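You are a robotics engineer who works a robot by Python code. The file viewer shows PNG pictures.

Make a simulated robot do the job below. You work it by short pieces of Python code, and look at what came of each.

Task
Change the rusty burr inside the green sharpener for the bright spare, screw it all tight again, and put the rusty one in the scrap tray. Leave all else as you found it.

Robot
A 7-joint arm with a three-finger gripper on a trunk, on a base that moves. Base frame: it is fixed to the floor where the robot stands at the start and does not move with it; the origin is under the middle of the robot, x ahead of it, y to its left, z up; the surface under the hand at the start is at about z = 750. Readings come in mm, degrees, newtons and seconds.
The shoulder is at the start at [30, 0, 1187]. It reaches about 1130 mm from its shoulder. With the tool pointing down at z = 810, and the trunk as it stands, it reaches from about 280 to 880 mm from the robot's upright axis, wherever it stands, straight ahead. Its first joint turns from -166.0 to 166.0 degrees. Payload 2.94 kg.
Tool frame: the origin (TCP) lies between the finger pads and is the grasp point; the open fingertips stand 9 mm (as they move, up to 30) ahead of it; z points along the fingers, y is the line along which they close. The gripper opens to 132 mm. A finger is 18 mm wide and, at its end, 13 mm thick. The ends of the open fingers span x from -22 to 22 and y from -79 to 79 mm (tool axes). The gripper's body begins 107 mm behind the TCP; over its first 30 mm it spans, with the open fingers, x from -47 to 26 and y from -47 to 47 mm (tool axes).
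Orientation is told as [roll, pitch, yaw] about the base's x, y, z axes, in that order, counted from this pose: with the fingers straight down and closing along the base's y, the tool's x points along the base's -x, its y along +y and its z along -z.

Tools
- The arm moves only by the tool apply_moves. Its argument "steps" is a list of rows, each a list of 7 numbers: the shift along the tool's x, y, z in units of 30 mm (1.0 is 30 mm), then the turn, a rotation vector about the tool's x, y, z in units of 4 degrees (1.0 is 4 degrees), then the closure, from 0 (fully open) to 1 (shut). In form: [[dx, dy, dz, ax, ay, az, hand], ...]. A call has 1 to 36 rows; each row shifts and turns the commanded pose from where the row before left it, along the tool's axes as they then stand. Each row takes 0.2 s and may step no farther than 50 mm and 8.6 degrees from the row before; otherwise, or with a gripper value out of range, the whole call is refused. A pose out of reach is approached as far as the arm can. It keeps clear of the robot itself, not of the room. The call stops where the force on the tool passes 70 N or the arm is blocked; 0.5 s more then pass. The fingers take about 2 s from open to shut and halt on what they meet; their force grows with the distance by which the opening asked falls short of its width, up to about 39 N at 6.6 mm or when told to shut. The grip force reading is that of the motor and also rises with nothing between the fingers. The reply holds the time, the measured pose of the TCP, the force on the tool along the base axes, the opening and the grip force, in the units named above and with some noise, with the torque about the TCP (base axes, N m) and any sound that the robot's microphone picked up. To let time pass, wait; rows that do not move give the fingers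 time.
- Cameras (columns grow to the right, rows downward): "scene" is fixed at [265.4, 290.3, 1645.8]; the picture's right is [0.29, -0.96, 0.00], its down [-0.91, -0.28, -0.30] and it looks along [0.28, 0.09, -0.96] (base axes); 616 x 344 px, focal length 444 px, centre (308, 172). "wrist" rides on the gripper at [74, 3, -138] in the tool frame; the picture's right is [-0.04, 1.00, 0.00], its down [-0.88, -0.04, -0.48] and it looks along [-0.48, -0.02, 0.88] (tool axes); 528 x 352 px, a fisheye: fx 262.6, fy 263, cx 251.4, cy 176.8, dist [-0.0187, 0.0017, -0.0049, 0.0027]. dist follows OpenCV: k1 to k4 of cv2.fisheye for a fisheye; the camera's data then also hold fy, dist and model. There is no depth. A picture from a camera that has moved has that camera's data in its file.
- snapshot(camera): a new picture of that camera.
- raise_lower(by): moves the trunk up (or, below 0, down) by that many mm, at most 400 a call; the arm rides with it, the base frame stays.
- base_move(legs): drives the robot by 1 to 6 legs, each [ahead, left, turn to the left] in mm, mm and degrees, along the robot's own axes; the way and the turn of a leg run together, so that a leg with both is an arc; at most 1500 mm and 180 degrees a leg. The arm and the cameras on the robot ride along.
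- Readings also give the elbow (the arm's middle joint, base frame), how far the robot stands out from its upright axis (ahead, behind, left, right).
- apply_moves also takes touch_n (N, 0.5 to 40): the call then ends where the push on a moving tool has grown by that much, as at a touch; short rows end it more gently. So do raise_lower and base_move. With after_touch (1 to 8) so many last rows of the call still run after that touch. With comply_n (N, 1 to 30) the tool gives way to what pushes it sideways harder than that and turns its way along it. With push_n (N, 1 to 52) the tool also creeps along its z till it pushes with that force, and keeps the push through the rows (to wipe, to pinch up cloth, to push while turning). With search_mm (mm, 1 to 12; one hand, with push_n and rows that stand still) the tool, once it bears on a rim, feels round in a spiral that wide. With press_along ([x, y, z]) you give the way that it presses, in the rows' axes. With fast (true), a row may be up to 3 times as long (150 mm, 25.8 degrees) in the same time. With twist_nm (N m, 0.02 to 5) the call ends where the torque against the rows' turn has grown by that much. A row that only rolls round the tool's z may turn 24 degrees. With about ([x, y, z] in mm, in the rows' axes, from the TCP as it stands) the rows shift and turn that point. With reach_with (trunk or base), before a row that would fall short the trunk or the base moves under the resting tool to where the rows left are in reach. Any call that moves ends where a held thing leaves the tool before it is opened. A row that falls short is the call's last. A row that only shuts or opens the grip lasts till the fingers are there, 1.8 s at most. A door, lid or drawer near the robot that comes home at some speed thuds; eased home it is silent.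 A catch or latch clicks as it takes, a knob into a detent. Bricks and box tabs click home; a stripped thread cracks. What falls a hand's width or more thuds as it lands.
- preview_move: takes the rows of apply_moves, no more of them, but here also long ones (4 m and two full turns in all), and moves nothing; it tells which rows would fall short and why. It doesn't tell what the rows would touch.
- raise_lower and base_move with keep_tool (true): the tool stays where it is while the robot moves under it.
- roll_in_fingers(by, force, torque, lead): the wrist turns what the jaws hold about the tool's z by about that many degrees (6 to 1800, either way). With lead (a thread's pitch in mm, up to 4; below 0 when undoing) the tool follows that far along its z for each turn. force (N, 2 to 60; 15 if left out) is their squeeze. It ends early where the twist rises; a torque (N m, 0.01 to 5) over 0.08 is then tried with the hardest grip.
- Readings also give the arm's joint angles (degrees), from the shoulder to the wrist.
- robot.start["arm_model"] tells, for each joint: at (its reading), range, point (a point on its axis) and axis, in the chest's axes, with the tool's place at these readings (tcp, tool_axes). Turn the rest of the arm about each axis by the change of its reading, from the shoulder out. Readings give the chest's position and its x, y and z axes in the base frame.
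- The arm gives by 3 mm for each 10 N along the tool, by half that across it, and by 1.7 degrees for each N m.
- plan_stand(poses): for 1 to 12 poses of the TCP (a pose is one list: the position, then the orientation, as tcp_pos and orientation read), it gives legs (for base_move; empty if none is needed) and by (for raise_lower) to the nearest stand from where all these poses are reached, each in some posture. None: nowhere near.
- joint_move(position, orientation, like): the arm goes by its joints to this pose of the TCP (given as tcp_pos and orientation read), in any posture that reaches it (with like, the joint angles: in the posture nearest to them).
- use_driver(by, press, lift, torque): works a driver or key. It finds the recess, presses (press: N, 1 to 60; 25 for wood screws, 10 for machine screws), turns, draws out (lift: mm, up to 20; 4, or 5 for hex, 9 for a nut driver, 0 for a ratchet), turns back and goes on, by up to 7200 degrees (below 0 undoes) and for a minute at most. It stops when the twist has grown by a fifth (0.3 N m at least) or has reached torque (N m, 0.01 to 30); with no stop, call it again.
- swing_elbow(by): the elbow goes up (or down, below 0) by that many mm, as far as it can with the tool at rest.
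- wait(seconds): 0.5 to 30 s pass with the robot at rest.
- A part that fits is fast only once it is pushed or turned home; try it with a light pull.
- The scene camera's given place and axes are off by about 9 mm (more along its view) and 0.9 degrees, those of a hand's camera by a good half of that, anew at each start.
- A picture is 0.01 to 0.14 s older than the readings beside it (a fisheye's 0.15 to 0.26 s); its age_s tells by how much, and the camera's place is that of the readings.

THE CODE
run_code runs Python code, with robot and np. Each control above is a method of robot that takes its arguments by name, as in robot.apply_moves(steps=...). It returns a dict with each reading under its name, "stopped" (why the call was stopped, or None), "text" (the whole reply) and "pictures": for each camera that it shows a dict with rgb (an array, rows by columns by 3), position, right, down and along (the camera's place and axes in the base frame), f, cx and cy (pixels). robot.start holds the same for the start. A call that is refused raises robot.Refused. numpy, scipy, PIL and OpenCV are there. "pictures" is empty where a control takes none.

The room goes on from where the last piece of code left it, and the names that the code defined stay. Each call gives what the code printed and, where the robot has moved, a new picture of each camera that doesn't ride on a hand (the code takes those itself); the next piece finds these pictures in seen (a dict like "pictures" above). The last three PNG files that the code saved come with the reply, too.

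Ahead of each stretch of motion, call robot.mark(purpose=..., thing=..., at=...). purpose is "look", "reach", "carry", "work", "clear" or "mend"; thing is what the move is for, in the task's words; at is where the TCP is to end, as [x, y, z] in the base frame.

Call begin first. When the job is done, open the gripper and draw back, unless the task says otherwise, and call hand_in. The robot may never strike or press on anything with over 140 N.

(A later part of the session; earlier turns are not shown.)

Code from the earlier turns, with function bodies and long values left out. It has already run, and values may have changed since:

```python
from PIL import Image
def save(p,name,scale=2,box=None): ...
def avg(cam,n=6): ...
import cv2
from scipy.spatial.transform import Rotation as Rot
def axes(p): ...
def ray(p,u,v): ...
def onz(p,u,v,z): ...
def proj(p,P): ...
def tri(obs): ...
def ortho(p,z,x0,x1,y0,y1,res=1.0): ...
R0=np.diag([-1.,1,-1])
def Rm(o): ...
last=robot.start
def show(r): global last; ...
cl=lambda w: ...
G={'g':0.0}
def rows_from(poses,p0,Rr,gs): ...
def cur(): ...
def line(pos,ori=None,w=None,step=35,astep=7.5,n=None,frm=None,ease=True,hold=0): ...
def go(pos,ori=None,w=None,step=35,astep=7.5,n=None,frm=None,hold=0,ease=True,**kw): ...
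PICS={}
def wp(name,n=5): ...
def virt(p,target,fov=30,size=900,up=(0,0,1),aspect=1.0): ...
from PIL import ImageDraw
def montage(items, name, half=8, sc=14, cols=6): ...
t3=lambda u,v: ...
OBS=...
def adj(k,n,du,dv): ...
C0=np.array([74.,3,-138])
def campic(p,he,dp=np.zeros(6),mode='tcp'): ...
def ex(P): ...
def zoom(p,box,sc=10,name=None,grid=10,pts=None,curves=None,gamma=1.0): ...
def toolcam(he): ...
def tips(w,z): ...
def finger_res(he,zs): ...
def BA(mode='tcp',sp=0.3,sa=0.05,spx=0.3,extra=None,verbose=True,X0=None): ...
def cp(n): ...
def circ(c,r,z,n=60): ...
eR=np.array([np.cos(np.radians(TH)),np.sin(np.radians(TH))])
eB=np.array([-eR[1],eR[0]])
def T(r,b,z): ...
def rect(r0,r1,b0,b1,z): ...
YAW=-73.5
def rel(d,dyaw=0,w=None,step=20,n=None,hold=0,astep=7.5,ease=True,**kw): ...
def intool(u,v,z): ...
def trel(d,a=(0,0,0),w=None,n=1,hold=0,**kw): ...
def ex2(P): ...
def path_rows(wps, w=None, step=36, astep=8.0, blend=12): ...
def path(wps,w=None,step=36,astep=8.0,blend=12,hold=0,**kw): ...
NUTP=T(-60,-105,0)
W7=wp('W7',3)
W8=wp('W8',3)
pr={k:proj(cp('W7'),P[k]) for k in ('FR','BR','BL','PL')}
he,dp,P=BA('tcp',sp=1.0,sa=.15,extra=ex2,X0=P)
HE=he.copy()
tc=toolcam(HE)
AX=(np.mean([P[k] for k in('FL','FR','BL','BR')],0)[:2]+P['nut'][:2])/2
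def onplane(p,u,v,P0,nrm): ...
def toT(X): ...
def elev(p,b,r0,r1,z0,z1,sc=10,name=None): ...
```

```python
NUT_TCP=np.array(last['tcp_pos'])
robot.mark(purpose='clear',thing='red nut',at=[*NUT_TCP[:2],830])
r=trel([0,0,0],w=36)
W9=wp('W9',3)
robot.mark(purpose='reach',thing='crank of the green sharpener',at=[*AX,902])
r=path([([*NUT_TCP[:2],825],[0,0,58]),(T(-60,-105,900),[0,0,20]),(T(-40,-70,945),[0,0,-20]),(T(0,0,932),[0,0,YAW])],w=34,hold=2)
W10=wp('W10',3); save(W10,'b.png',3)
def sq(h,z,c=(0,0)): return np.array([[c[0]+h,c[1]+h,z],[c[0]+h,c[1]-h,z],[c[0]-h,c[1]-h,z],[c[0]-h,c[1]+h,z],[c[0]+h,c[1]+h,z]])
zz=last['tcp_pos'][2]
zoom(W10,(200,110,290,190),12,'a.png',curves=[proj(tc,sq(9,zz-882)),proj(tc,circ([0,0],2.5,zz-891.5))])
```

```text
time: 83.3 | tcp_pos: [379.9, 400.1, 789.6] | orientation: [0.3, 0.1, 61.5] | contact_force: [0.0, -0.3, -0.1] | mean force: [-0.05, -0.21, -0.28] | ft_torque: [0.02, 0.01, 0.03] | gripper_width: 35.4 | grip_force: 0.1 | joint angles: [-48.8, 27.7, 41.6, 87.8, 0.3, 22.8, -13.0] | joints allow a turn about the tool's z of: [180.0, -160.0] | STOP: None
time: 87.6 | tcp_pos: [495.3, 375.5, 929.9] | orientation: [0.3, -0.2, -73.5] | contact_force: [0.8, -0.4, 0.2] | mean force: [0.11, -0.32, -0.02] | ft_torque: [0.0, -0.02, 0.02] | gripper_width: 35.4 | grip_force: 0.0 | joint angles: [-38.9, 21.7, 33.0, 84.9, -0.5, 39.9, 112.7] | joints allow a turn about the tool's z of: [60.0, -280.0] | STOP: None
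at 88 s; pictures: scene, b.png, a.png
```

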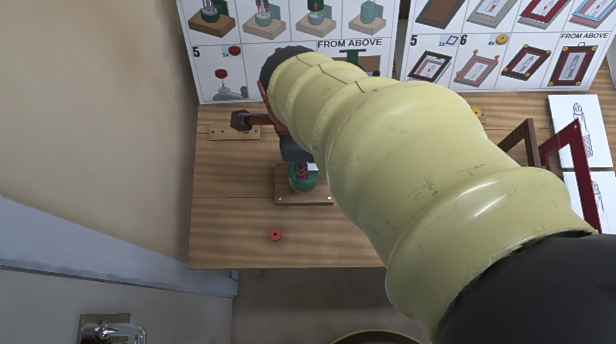

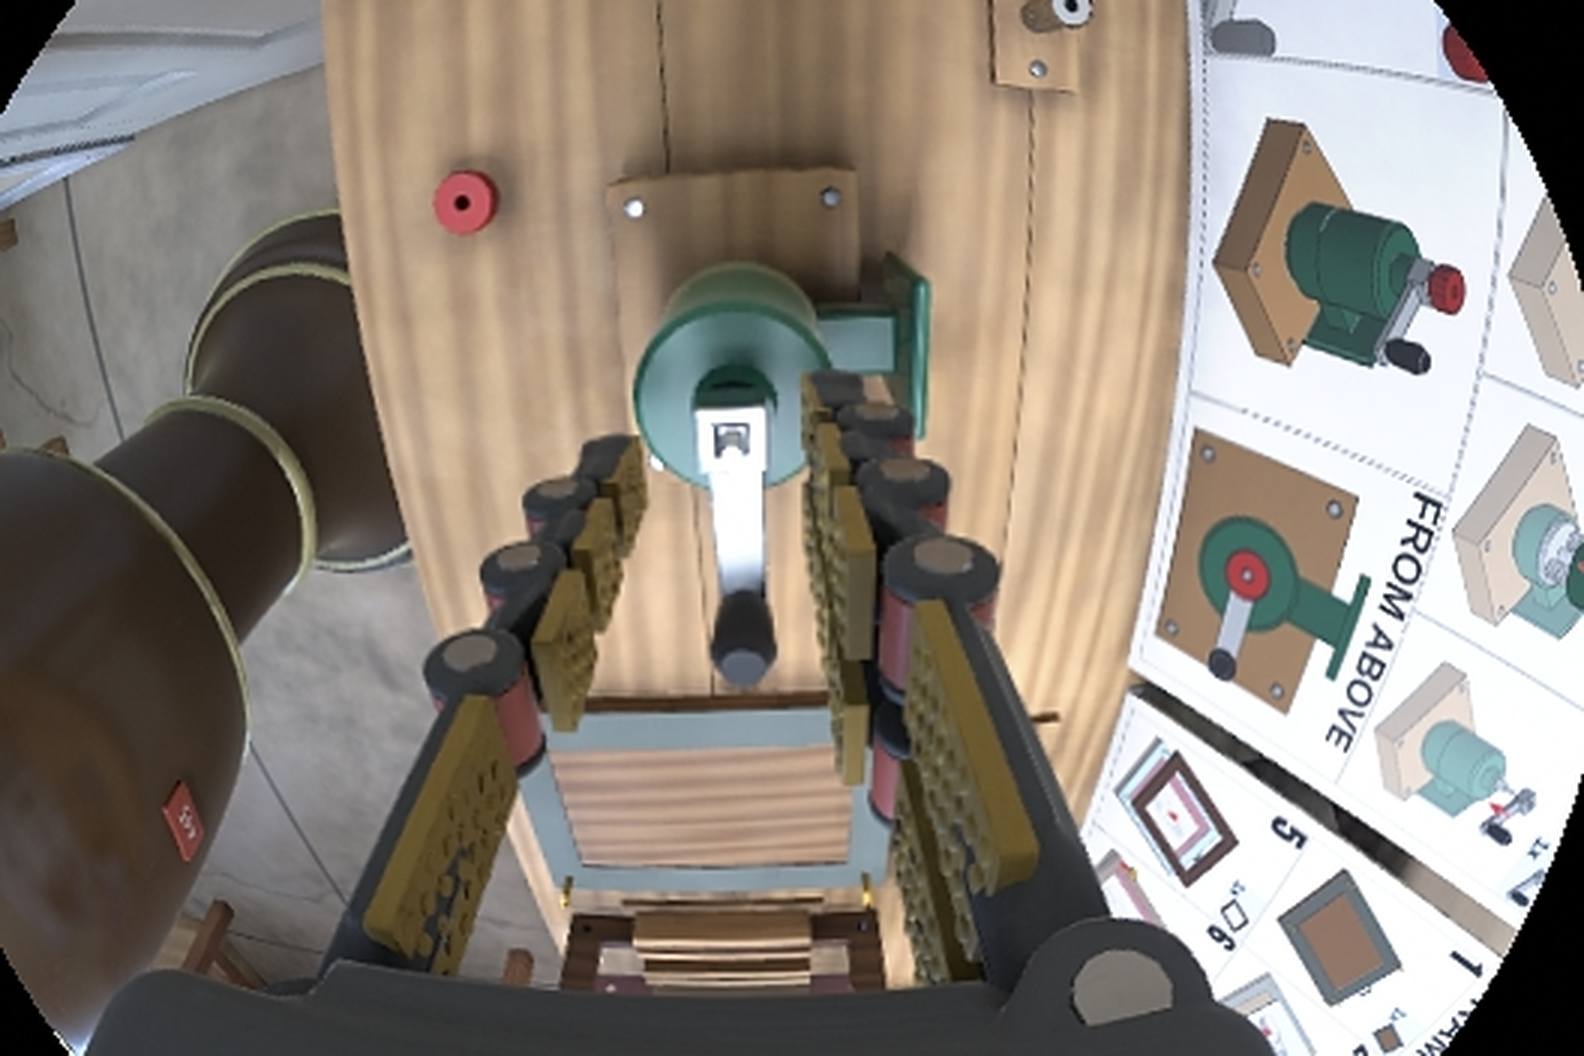

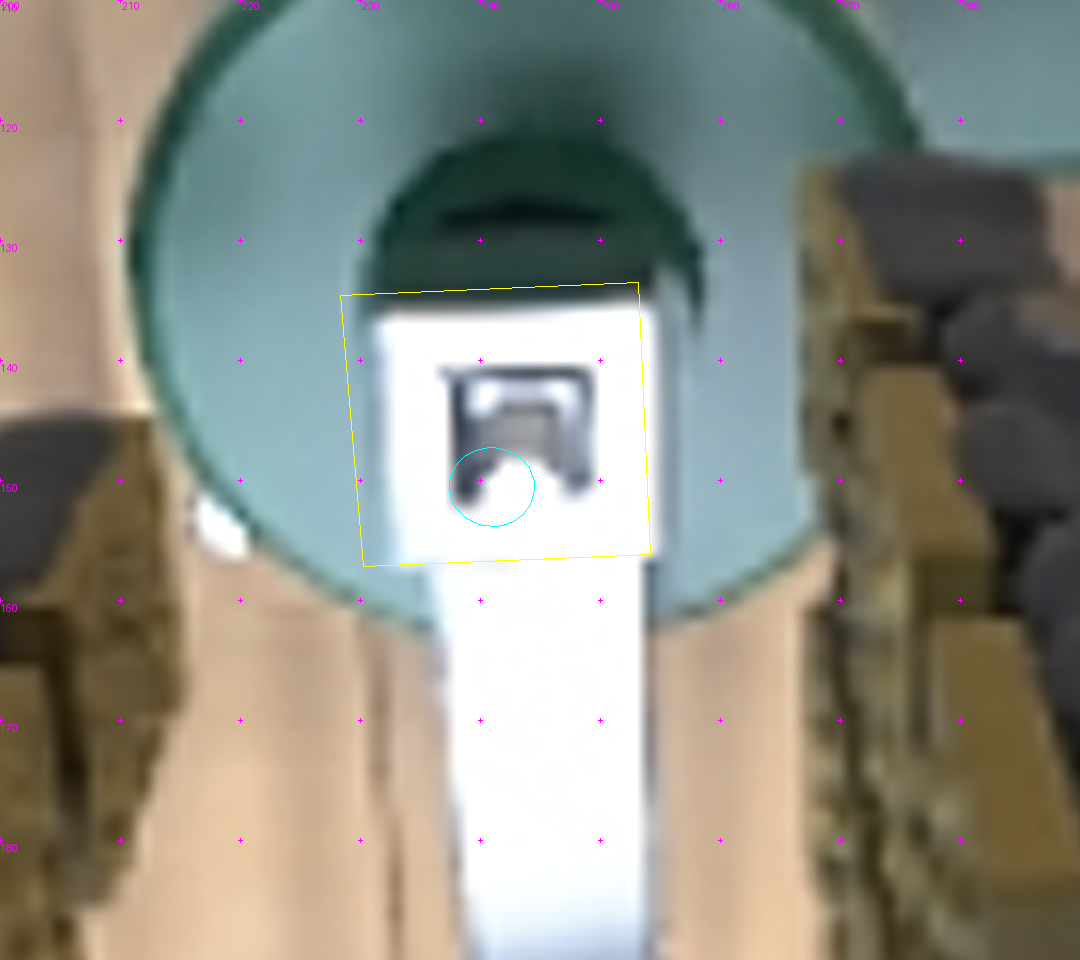

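```python
pr={'FL':t3(634,208),'BL':t3(831,197),'PR':t3(1038,69),'spare':t3(1072,5),'knob':t3(745,668)}
for k in pr: OBS[k]['W10']=pr[k]
OBS['nutT']={'W10':t3(461.5,203),'W8':(240.5,158.6)}
print(intool(243.3,146.2,zz-882))
r=go([497.1,375.0,902],[0,0,YAW],w=30,step=14,hold=2)
W11=wp('W11',3)
zz=last['tcp_pos'][2]
zoom(W11,(200,110,290,250),8,'a.png',curves=[proj(tc,sq(9,zz-882)),proj(tc,circ([0,0],2.5,zz-891.5)),proj(tc,circ([-54,0],5.5,zz-903.5))])
```

```text
[-0.56  1.29 47.9 ]
time: 88.7 | tcp_pos: [498.4, 373.0, 901.9] | orientation: [0.1, 0.2, -73.5] | contact_force: [0.2, 0.2, 0.7] | mean force: [0.08, -0.17, -0.06] | ft_torque: [0.01, 0.0, 0.02] | gripper_width: 29.6 | grip_force: 0.0 | joint angles: [-38.4, 24.1, 33.9, 83.9, 0.2, 37.6, 111.7] | joints allow a turn about the tool's z of: [60.0, -280.0] | STOP: None
at 89 s; pictures: scene, a.png
```

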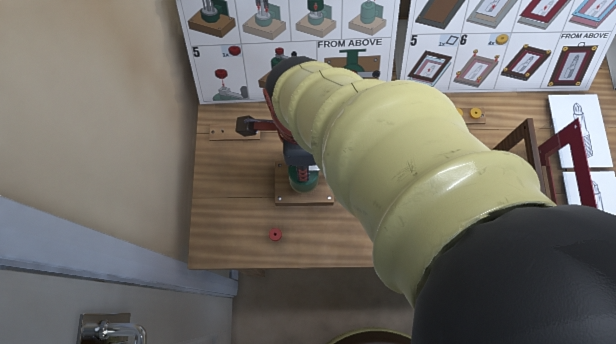

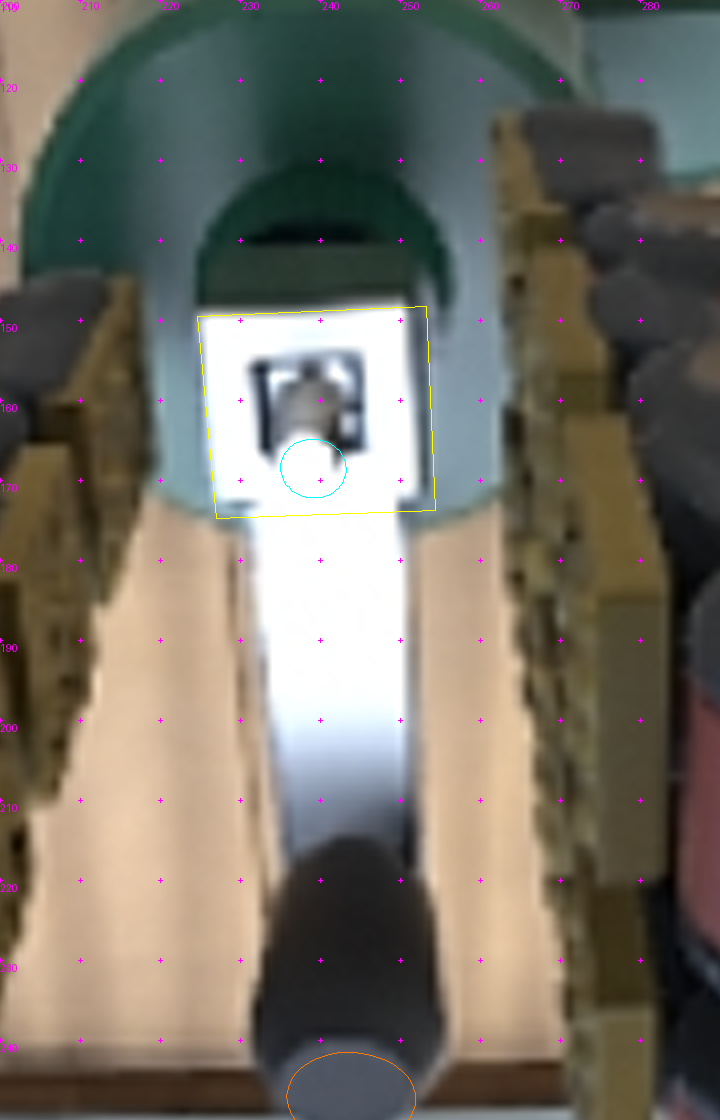

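```python
G['g']=1.0
r=show(robot.apply_moves(steps=[[0.3/30,-0.4/30,0,0,0,0,1.0],[0]*6+[1.0],[0]*6+[1.0],[0]*6+[1.0],[0]*6+[1.0],[0]*6+[1.0]]))
W12=wp('W12',3)
robot.mark(purpose='carry',thing='crank, off the spindle to the table',at=T(15,-105,783).tolist())
r=rel([0,0,36],n=8,ease=False,touch_n=15)
W13=wp('W13',3)
a=zoom(W12,(200,110,290,250),8);b=zoom(W13,(200,110,290,250),8)
Image.fromarray(np.hstack([a,b])).save('a.png')
```

```text
time: 90.9 | tcp_pos: [496.8, 373.7, 901.7] | orientation: [0.1, 0.2, -73.5] | contact_force: [0.4, -0.7, 0.2] | mean force: [-0.26, -0.27, -0.08] | ft_torque: [-0.03, -0.03, -0.02] | gripper_width: 17.9 | grip_force: 39.2 | joint angles: [-38.5, 24.2, 34.0, 83.8, 0.2, 37.6, 111.8] | joints allow a turn about the tool's z of: [60.0, -280.0] | STOP: None
time: 92.9 | tcp_pos: [496.8, 373.3, 938.8] | orientation: [0.1, 0.2, -73.4] | contact_force: [0.5, -0.8, -0.1] | ft_torque: [-0.01, 0.04, -0.01] | gripper_width: 17.9 | grip_force: 39.2 | joint angles: [-38.5, 21.4, 32.5, 84.7, 0.2, 40.9, 111.8] | joints allow a turn about the tool's z of: [60.0, -280.0] | STOP: None
at 93 s; pictures: scene, a.png
```

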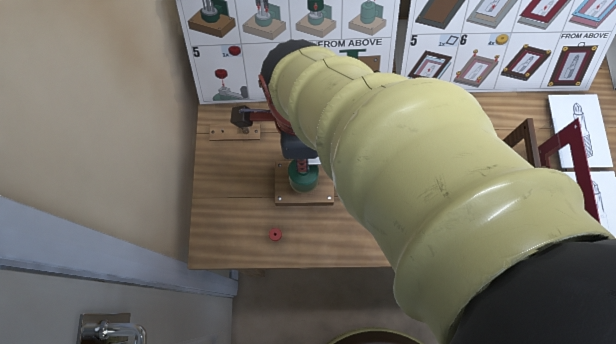

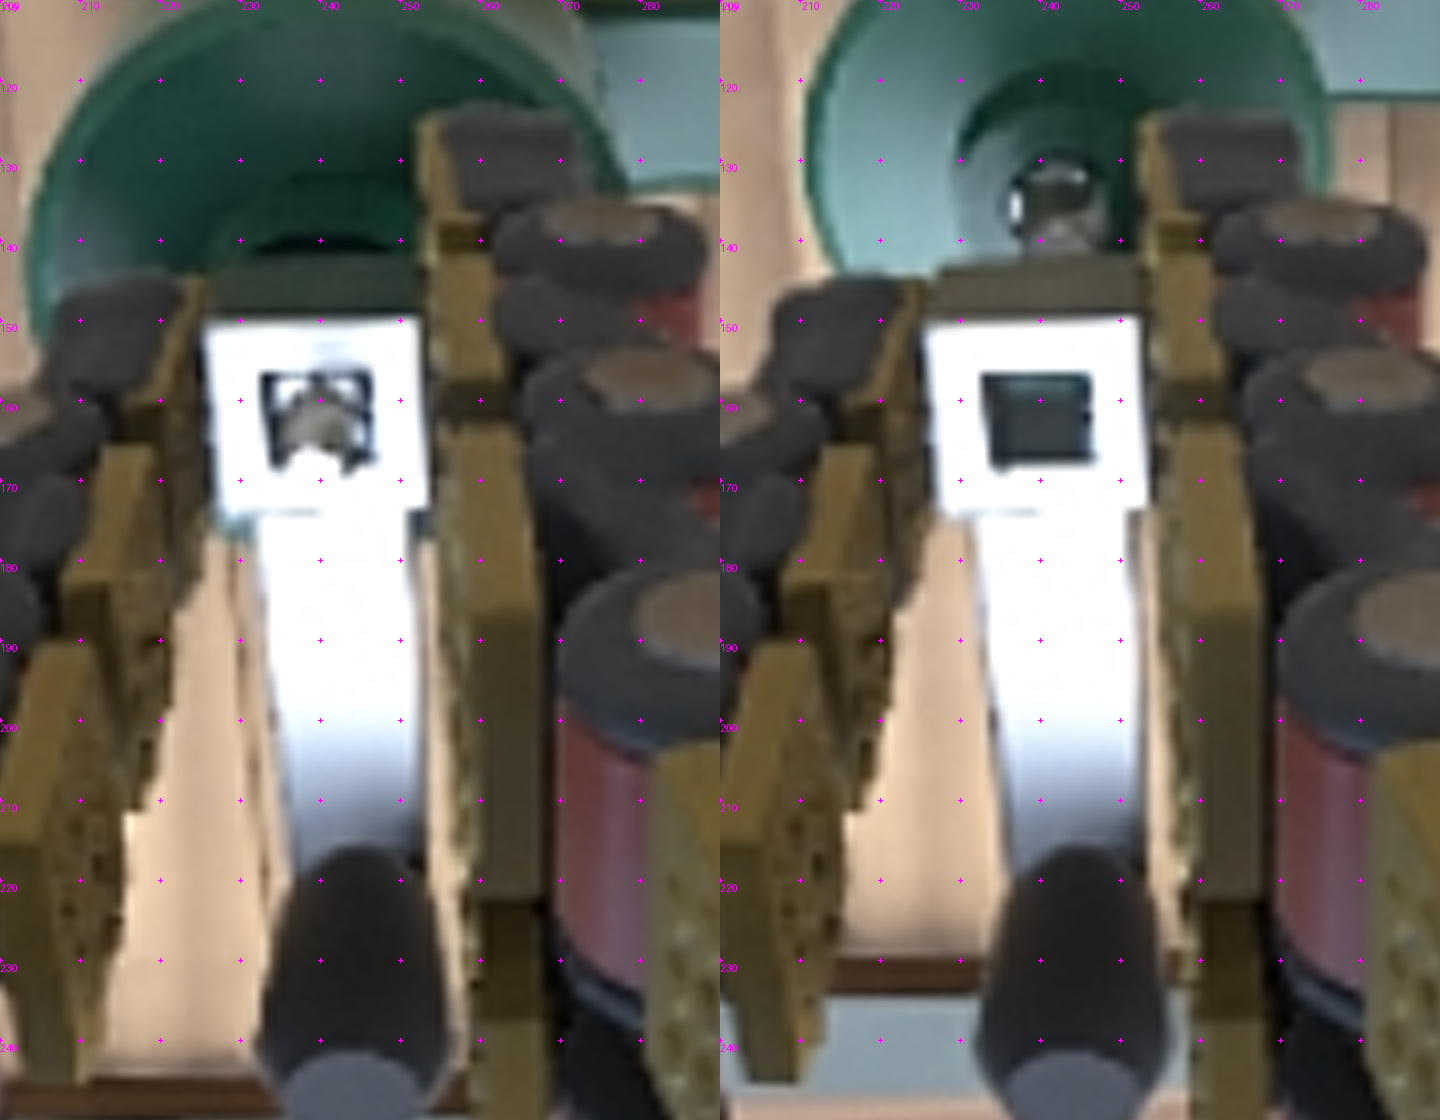

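```python
r=path([(T(10,-70,938),[0,0,YAW]),(T(15,-105,880),[0,0,YAW]),(T(15,-105,793),[0,0,YAW])],blend=20)
r=rel([0,0,-16],n=8,ease=False,touch_n=3)
W14=wp('W14',3); save(W14,'a.png',3)
```

```text
time: 95.0 | tcp_pos: [401.9, 328.5, 791.6] | orientation: [0.0, -0.2, -73.5] | contact_force: [0.2, 0.3, -0.1] | ft_torque: [-0.01, 0.02, 0.02] | gripper_width: 17.9 | grip_force: 38.3 | joint angles: [-41.5, 23.5, 44.3, 92.4, -0.4, 19.6, 115.4] | joints allow a turn about the tool's z of: [50.0, -280.0] | STOP: None
time: 97.0 | tcp_pos: [401.0, 329.0, 781.1] | orientation: [-0.1, -0.2, -73.6] | contact_force: [-0.7, 0.2, -0.1] | ft_torque: [0.02, -0.04, 0.0] | gripper_width: 17.9 | grip_force: 38.7 | joint angles: [-41.6, 24.7, 44.6, 91.6, -0.4, 18.9, 115.5] | joints allow a turn about the tool's z of: [50.0, -280.0] | stopped in row 7: the force on the tool changed by as much as was asked; the commanded pose now lies on the row's line, as far along as the tool got | STOP: stopped in row 7: the force on the tool changed by as much as was asked; the commanded pose now lies on the row's line, as far along as the tool got
at 97 s; pictures: scene, a.png
```

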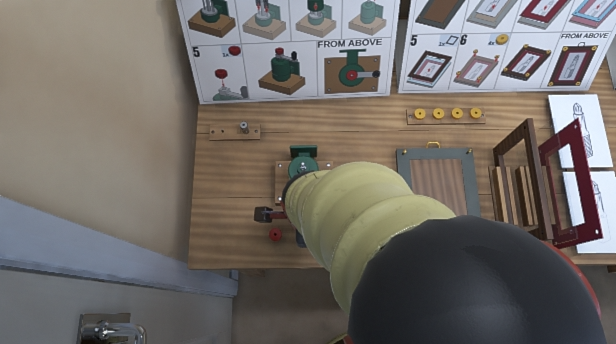

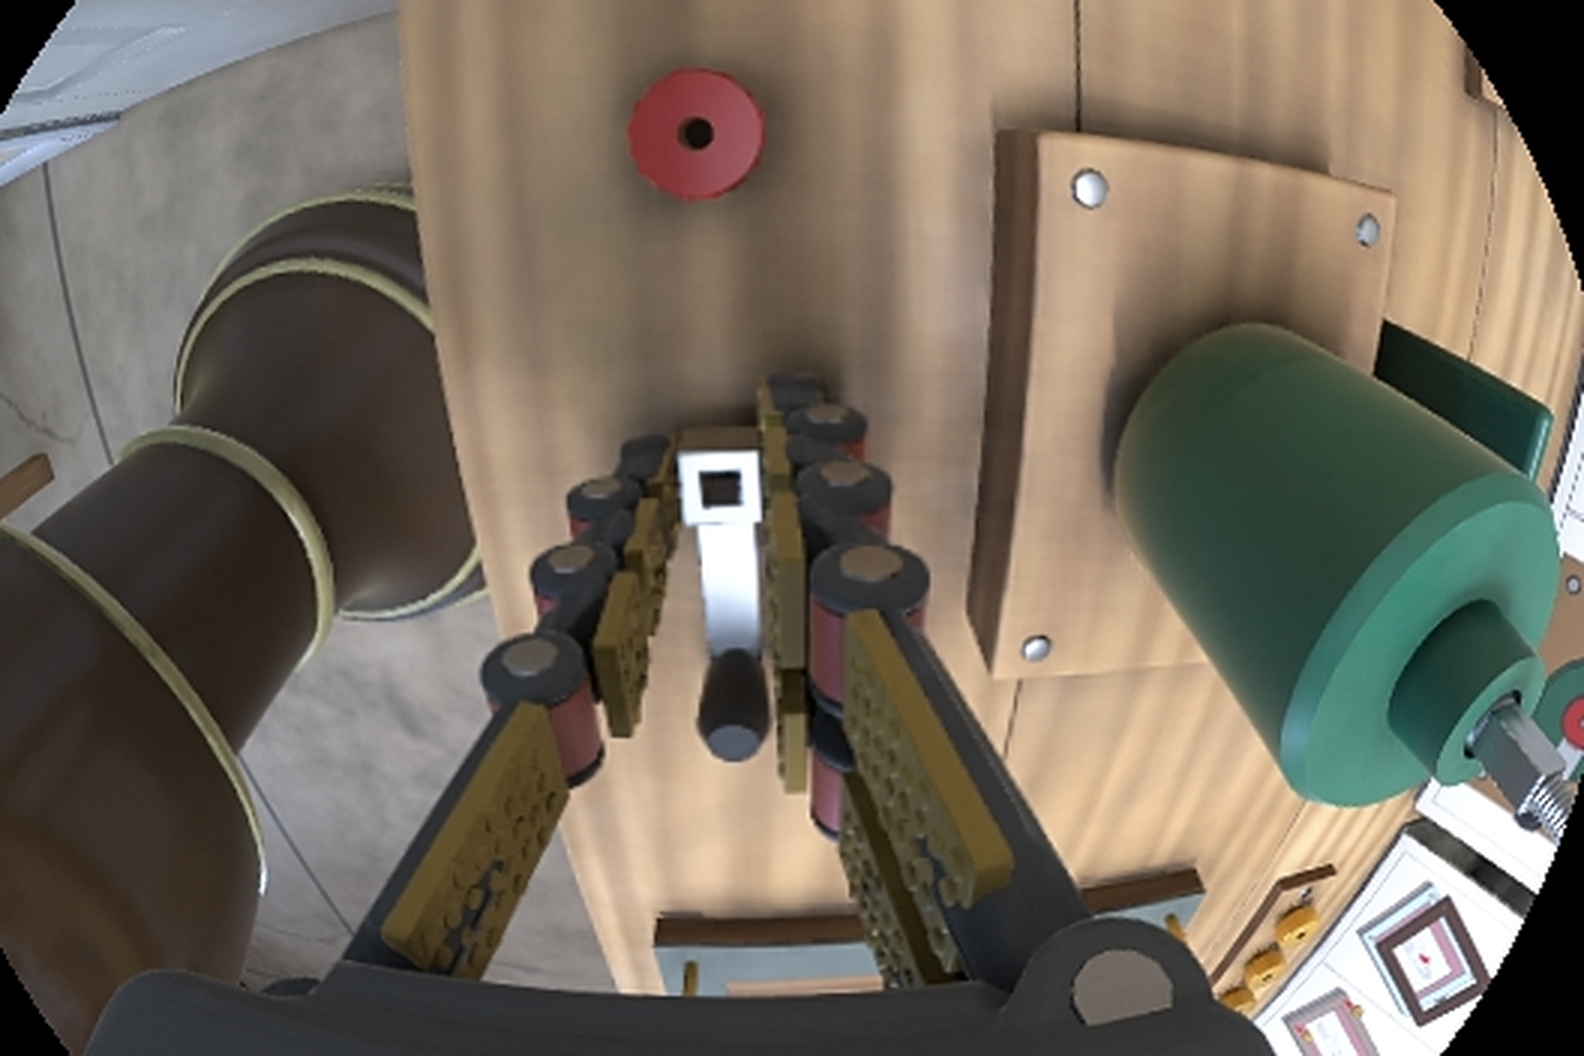

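```python
CRANK_TCP=np.array(last['tcp_pos'])
for k,uv in {'FL':t3(1090,188),'BL':t3(1368,230),'FR':t3(1036,648),'nutT':t3(696,134),'fc2':t3(1205,895),'fc1':t3(654,947)}.items(): OBS[k]['W14']=uv
robot.mark(purpose='clear',thing='crank',at=[*CRANK_TCP[:2],830])
r=trel([0,0,0],w=30)
W15=wp('W15',3)
robot.mark(purpose='reach',thing='green cover of the sharpener',at=[*AX,888])
r=path([([*CRANK_TCP[:2],880],[0,0,YAW]),(T(8,-60,940),[0,0,YAW]),(T(0,0,930),[0,0,YAW])],w=36,blend=18,hold=2)
W16=wp('W16',3); save(W16,'b.png',3)
zz=last['tcp_pos'][2]
a=zoom(W15,(200,100,290,260),7);b=zoom(W16,(200,100,290,260),7,curves=[proj(tc,circ([0,0],11,zz-868.5)),proj(tc,circ([0,0],2.5,zz-891.5)),proj(tc,circ([0,0],28.5,zz-852))])
Image.fromarray(np.hstack([a,b])).save('a.png')
he,dp,P=BA('tcp',sp=1.0,sa=.15,extra=ex2,X0=P); HE=he.copy(); tc=toolcam(HE)
elev(cp('W14'),0,-40,40,760,900,8,'c.png')
```

```text
time: 97.8 | tcp_pos: [400.9, 329.5, 781.3] | orientation: [-0.2, -0.3, -73.5] | contact_force: [0.5, -0.2, 0.1] | mean force: [-0.13, -0.16, -0.12] | ft_torque: [0.02, 0.0, -0.01] | gripper_width: 30.4 | grip_force: 0.1 | joint angles: [-41.7, 24.8, 44.6, 91.6, -0.5, 19.1, 115.6] | joints allow a turn about the tool's z of: [50.0, -280.0] | STOP: None
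time: 100.1 | tcp_pos: [496.3, 371.2, 930.4] | orientation: [-0.1, 0.2, -73.6] | contact_force: [0.4, 0.2, -0.5] | mean force: [0.26, 0.37, -0.3] | ft_torque: [0.01, -0.04, 0.01] | gripper_width: 36.5 | grip_force: 0.1 | joint angles: [-38.3, 21.9, 33.0, 84.6, 0.5, 40.1, 111.4] | joints allow a turn about the tool's z of: [60.0, -280.0] | STOP: None
tcp cost 40.2 he [-2.35  8.02  6.2   0.27 -0.18 -0.  ] sd [0.34 0.32 0.63 0.08 0.1  0.13] tips [28.53 27.04  8.93]
  W0 [ 0.3   0.59 -0.44 -0.01 -0.1  -0.05]
  W1 [-0.08 -0.55  0.27 -0.07 -0.04 -0.1 ]
  W10 [-0.21 -1.82  0.03 -0.04 -0.12 -0.07]
  W14 [0.11 0.57 0.34 0.07 0.08 0.04]
  W2 [ 1.33 -1.03  1.38 -0.07 -0.02  0.45]
  W3 [ 0.69  0.73 -1.01  0.02  0.01 -0.05]
  W4 [-0.37  0.84 -0.25  0.    0.06 -0.05]
  W5 [-0.72  1.16  0.52 -0.12  0.09 -0.  ]
  W6 [ 0.17 -0.   -0.28  0.18 -0.04 -0.28]
  W7 [-1.41  0.17 -0.25 -0.02  0.07  0.24]
  W8 [ 0.15 -1.08 -0.16 -0.01 -0.   -0.  ]
  FL [449.64 411.13 777.16] [0.4  0.41 1.07]
  FR [477.94 315.41 777.  ] [0.42 0.45 1.07]
  BL [516.63 431.15 777.17] [0.48 0.46 1.06]
  BR [544.73 335.38 777.19] [0.52 0.47 1.07]
  PL [556.26 596.14 754.82] [0.89 1.17 1.47]
  PR [582.98 506.35 754.84] [0.77 0.76 1.49]
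  spare [576.95 527.27 791.2 ] [0.8  0.89 1.61]
  nut [497.44 373.44 897.58] [0.39 0.47 1.17]
  knob [512.76 321.82 903.31] [0.4  0.44 0.85]
  y1 [709.94 177.56 771.32] [2.19 1.4  2.45]
  y2 [721.33 139.59 771.32] [2.29 1.64 2.45]
  y3 [732.46 101.83 771.29] [2.41 1.89 2.46]
  y4 [743.85  63.58 771.34] [2.52 2.16 2.46]
  fc1 [416.37 146.05 762.1 ] [0.68 1.05 1.45]
  fc2 [621.81 206.48 762.28] [0.95 0.92 1.46]
  nut5 [497.42 373.44 900.82] [0.41 0.51 1.45]
  nutT [379.92 399.76 763.6 ] [0.48 0.46 1.34]
at 100 s; pictures: scene, b.png, a.png, c.png
```

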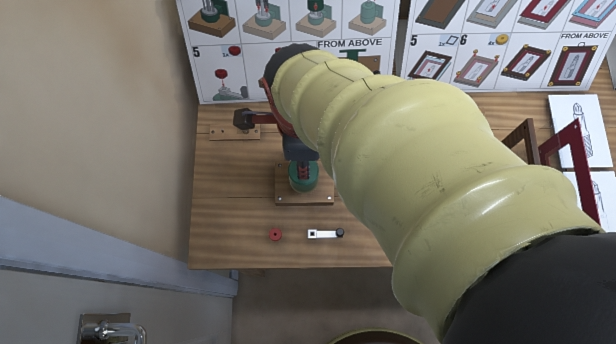

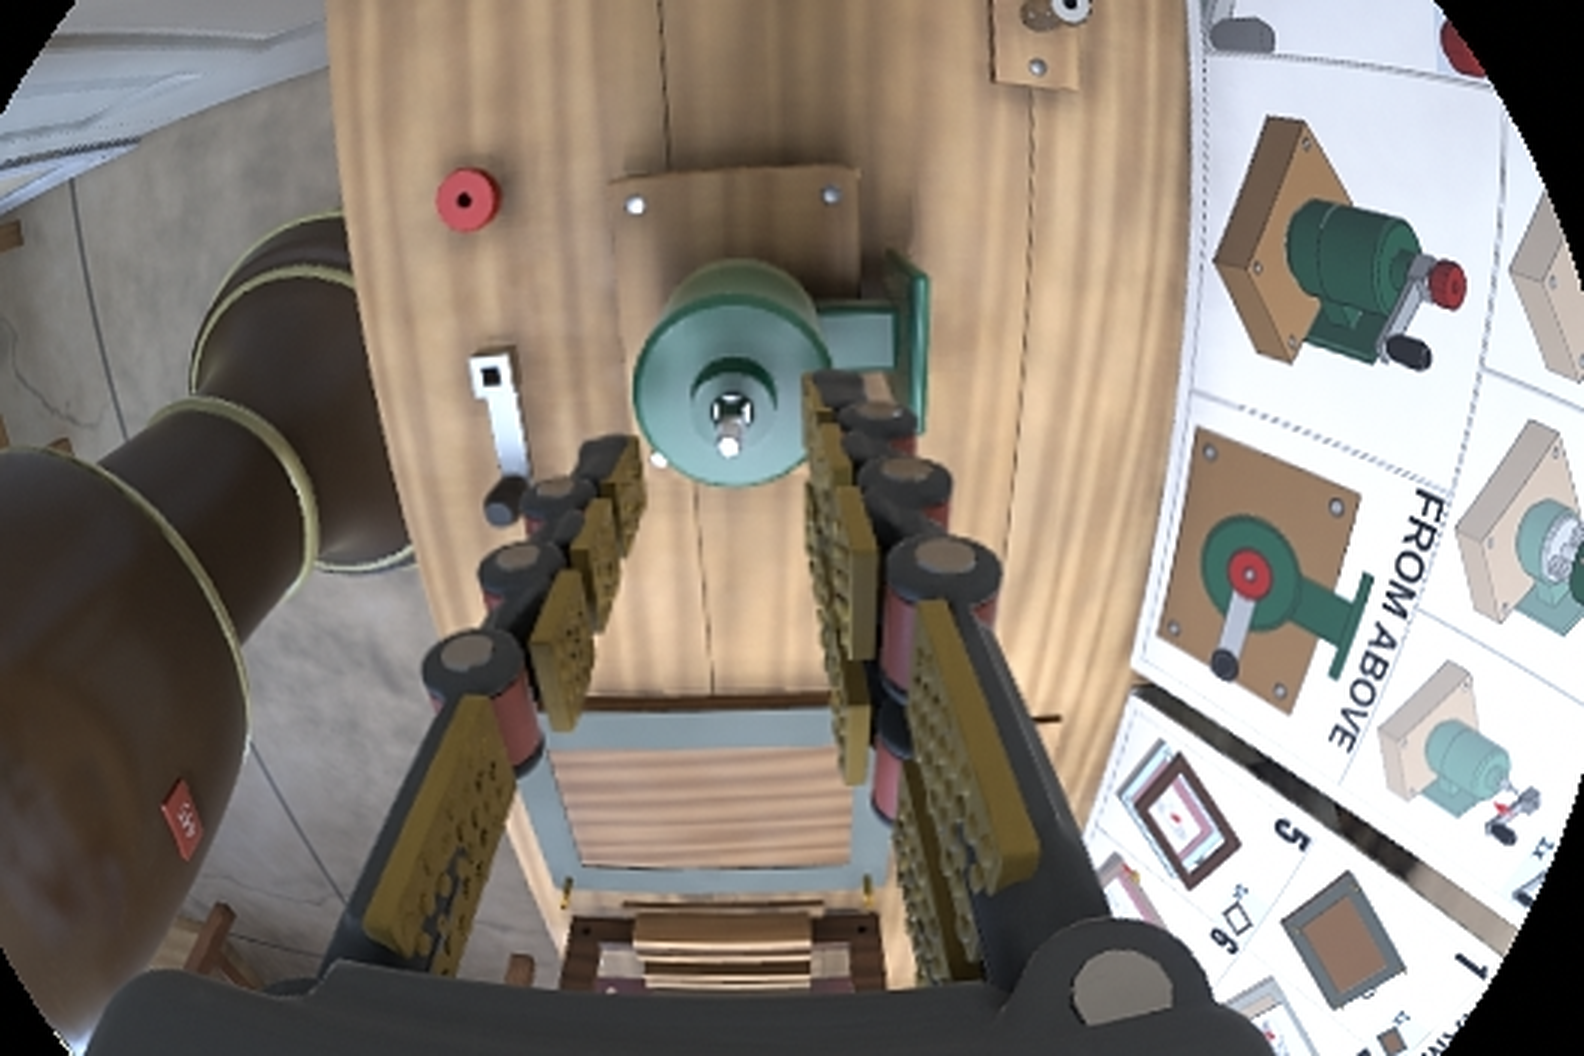

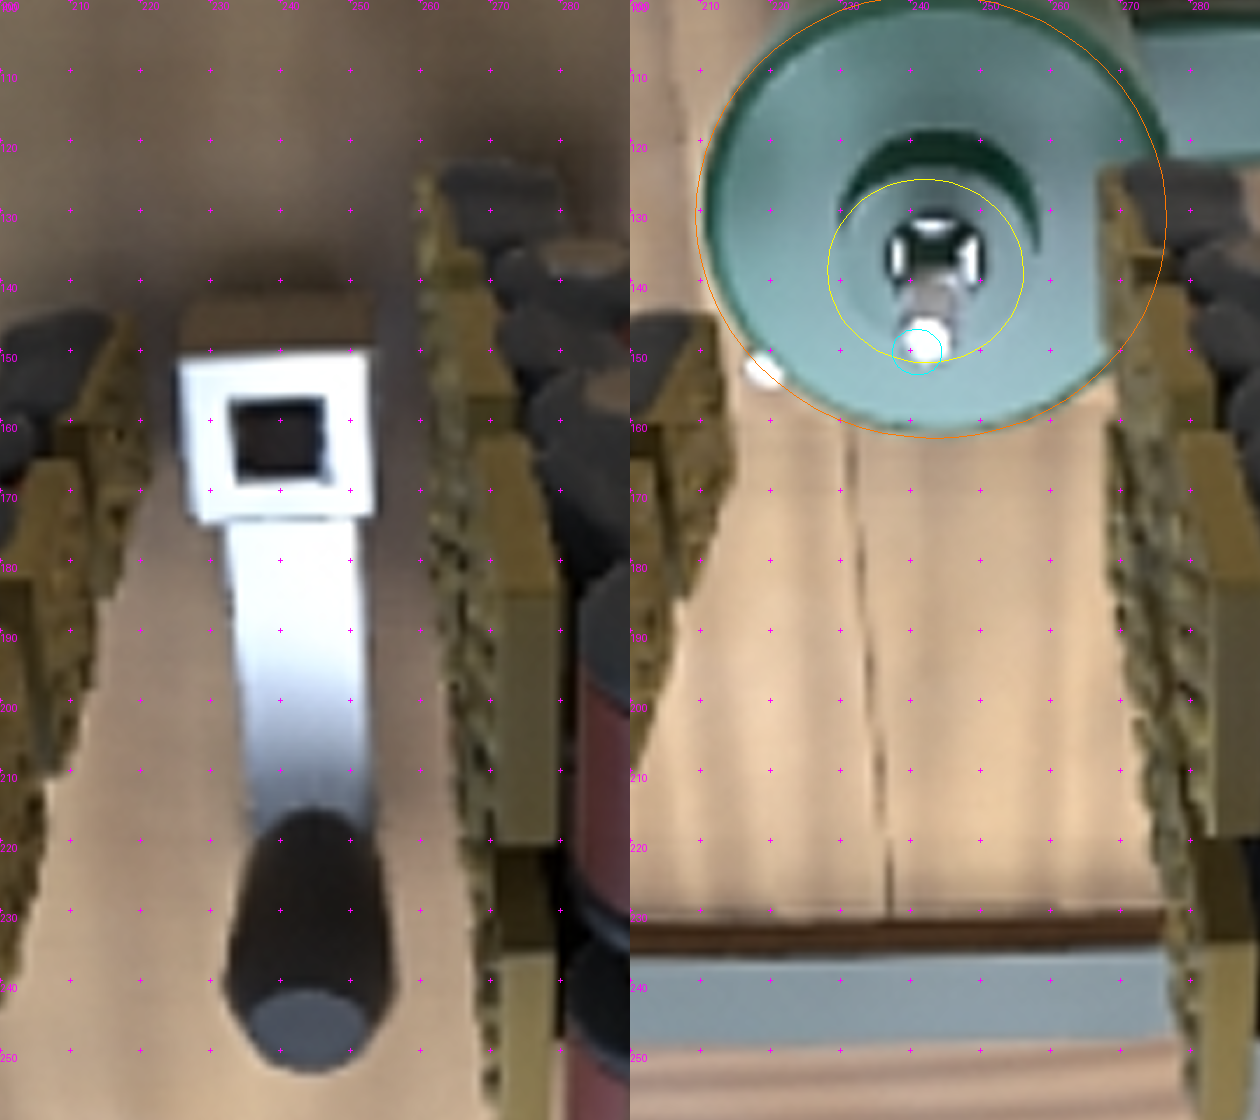

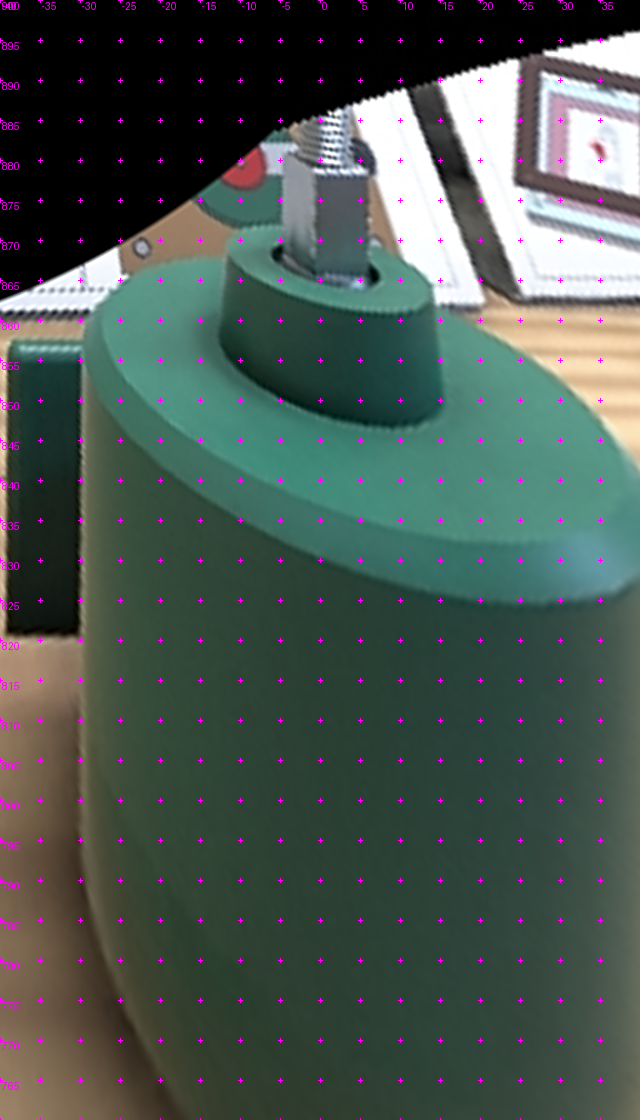

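```python
AX=np.array([497.35,373.35])
CMD={'p':T(1.2,-1.1,930.5),'R':Rm([0,0,YAW])}
def cur(): return CMD['p'].copy(),CMD['R'].copy()
def cori(): return Rot.from_matrix(CMD['R']@R0.T).as_euler('xyz',degrees=True)
def run(rows,**kw):
    r=show(robot.apply_moves(steps=[[float(x) for x in s] for s in rows],**kw)); p,R=cur(); tr=[(p,R)]
    for s in rows:
        p=p+R@np.array(s[:3])*30; R=R@Rot.from_rotvec(np.radians(np.array(s[3:6])*4)).as_matrix(); tr.append((p,R))
    if r['stopped']:
        m=np.array(r['tcp_pos']);best=None
        for (a,Ra),(b,Rb) in zip(tr,tr[1:]):
            t=np.clip((m-a)@(b-a)/max((b-a)@(b-a),1e-9),0,1);q=a+t*(b-a);e=np.linalg.norm(m-q)+np.degrees(Rot.from_matrix(Rb.T@Rm(r['orientation'])).magnitude())
            if best is None or e<best[0]: best=(e,q,Rb)
        p,R=best[1:]
    CMD['p'],CMD['R']=p,R; print('   CMD',p,cori()); return r
def go(pos,ori=None,w=None,step=35,astep=7.5,n=None,hold=0,ease=True,**kw): return run(line(pos,ori,w,step,astep,n,None,ease,hold),**kw)
def rel(d,w=None,step=20,n=None,hold=0,ease=True,**kw): return go(CMD['p']+np.array(d,float),None,w,step,n=n,hold=hold,ease=ease,**kw)
def trel(d,a=(0,0,0),w=None,n=1,hold=0,**kw):
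    if w is not None: G['g']=cl(w)
    return run([[*(np.array(d,float)/30/n),*(np.array(a,float)/4/n),G['g']]]*n+[[0]*6+[G['g']]]*hold,**kw)
def path(wps,w=None,step=36,astep=8.0,blend=12,hold=0,**kw):
    rows=path_rows(wps,w,step,astep,blend)+[[0]*6+[G['g']]]*hold
    while rows:
        r=run(rows[:36],**kw);rows=rows[36:]
        if r['stopped']: break
    return r
def wp(name,n=3):
    p=avg('wrist',n); p['tcp']=np.array(last['tcp_pos']);p['ori']=np.array(last['orientation']);p['w']=last['gripper_width'];p['cmd']=cur();PICS[name]=p;return p
r=go(T(0,0,887),step=16,hold=2)
W17=wp('W17');zz=887
zoom(W17,(190,100,290,200),10,'a.png',curves=[proj(tc,circ([0,0],10.5,zz-867.5)),proj(tc,circ([0,0],2.5,zz-891.5)),proj(tc,circ([0,0],28,zz-852))])
```

```text
time: 101.4 | tcp_pos: [498.3, 372.9, 887.7] | orientation: [-0.1, 0.2, -73.6] | contact_force: [-0.8, 0.5, 0.5] | mean force: [-0.28, 0.23, 0.35] | ft_torque: [0.03, 0.02, 0.02] | gripper_width: 36.5 | grip_force: 0.0 | joint angles: [-38.4, 25.5, 34.5, 83.1, 0.6, 36.6, 111.4] | joints allow a turn about the tool's z of: [60.0, -280.0] | STOP: None
   CMD [497.35 373.35 887.  ] [  0.    0.  -73.5]
at 101 s; pictures: scene, a.png
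```

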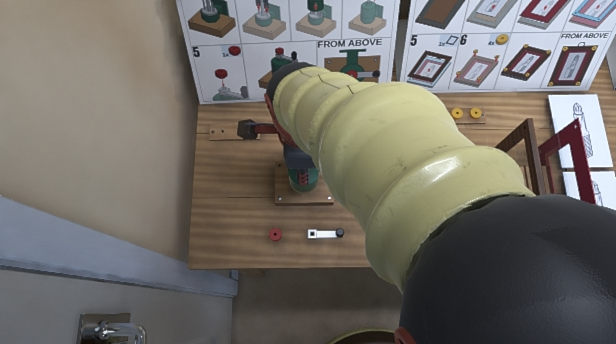

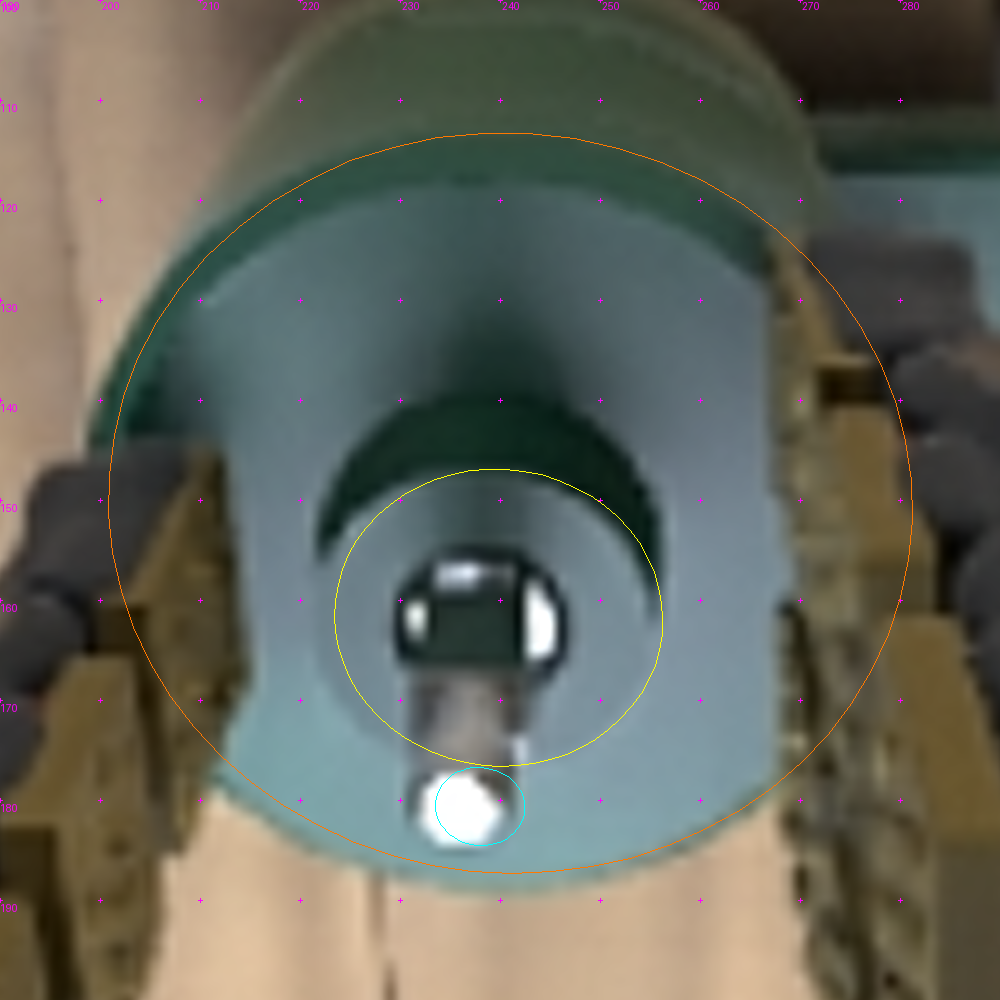

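```python
G['g']=1.0
r=trel([-0.1,-0.7,0],hold=4)
W18=wp('W18')
robot.mark(purpose='carry',thing='green cover, off the spindle to the table',at=T(125,-20,837).tolist())
r=rel([0,0,30],n=6,ease=False,touch_n=15)
W19=wp('W19')
if not r['stopped']:
    r=rel([0,0,80],step=20,hold=2)
W20=wp('W20')
Image.fromarray(np.hstack([zoom(p,(190,90,290,200),6) for p in (W18,W19,W20)])).save('a.png'); save(W20,'b.png',3)
S20=avg('scene',3);zoom(S20,(270,140,340,210),12,'c.png')
```

```text
time: 103.4 | tcp_pos: [496.8, 374.0, 887.9] | orientation: [0.1, 0.3, -73.6] | contact_force: [-4.0, -0.1, -0.2] | mean force: [-4.06, -0.93, 0.33] | ft_torque: [0.0, 0.07, 0.0] | gripper_width: 21.9 | grip_force: 39.5 | joint angles: [-38.5, 25.4, 34.6, 83.2, 0.3, 36.4, 111.7] | joints allow a turn about the tool's z of: [60.0, -280.0] | STOP: None
   CMD [496.71 373.06 887.  ] [  0.    0.  -73.5]
time: 105.8 | tcp_pos: [496.8, 373.5, 917.9] | orientation: [0.2, 0.2, -73.5] | contact_force: [-0.1, -0.4, -1.5] | ft_torque: [-0.02, 0.04, 0.03] | gripper_width: 21.9 | grip_force: 38.9 | joint angles: [-38.6, 22.8, 33.5, 84.3, 0.2, 38.7, 111.9] | joints allow a turn about the tool's z of: [60.0, -280.0] | STOP: None
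   CMD [496.71 373.06 917.  ] [  0.    0.  -73.5]
time: 107.8 | tcp_pos: [497.5, 372.7, 997.3] | orientation: [0.2, 0.2, -73.5] | contact_force: [0.1, 0.4, -0.4] | mean force: [0.08, 0.09, -1.16] | ft_torque: [-0.02, -0.01, 0.0] | gripper_width: 21.9 | grip_force: 39.0 | joint angles: [-38.5, 17.2, 30.2, 85.6, 0.2, 46.3, 111.9] | joints allow a turn about the tool's z of: [60.0, -280.0] | STOP: None
   CMD [496.71 373.06 997.  ] [  0.    0.  -73.5]
at 108 s; pictures: scene, a.png, b.png, c.png
```

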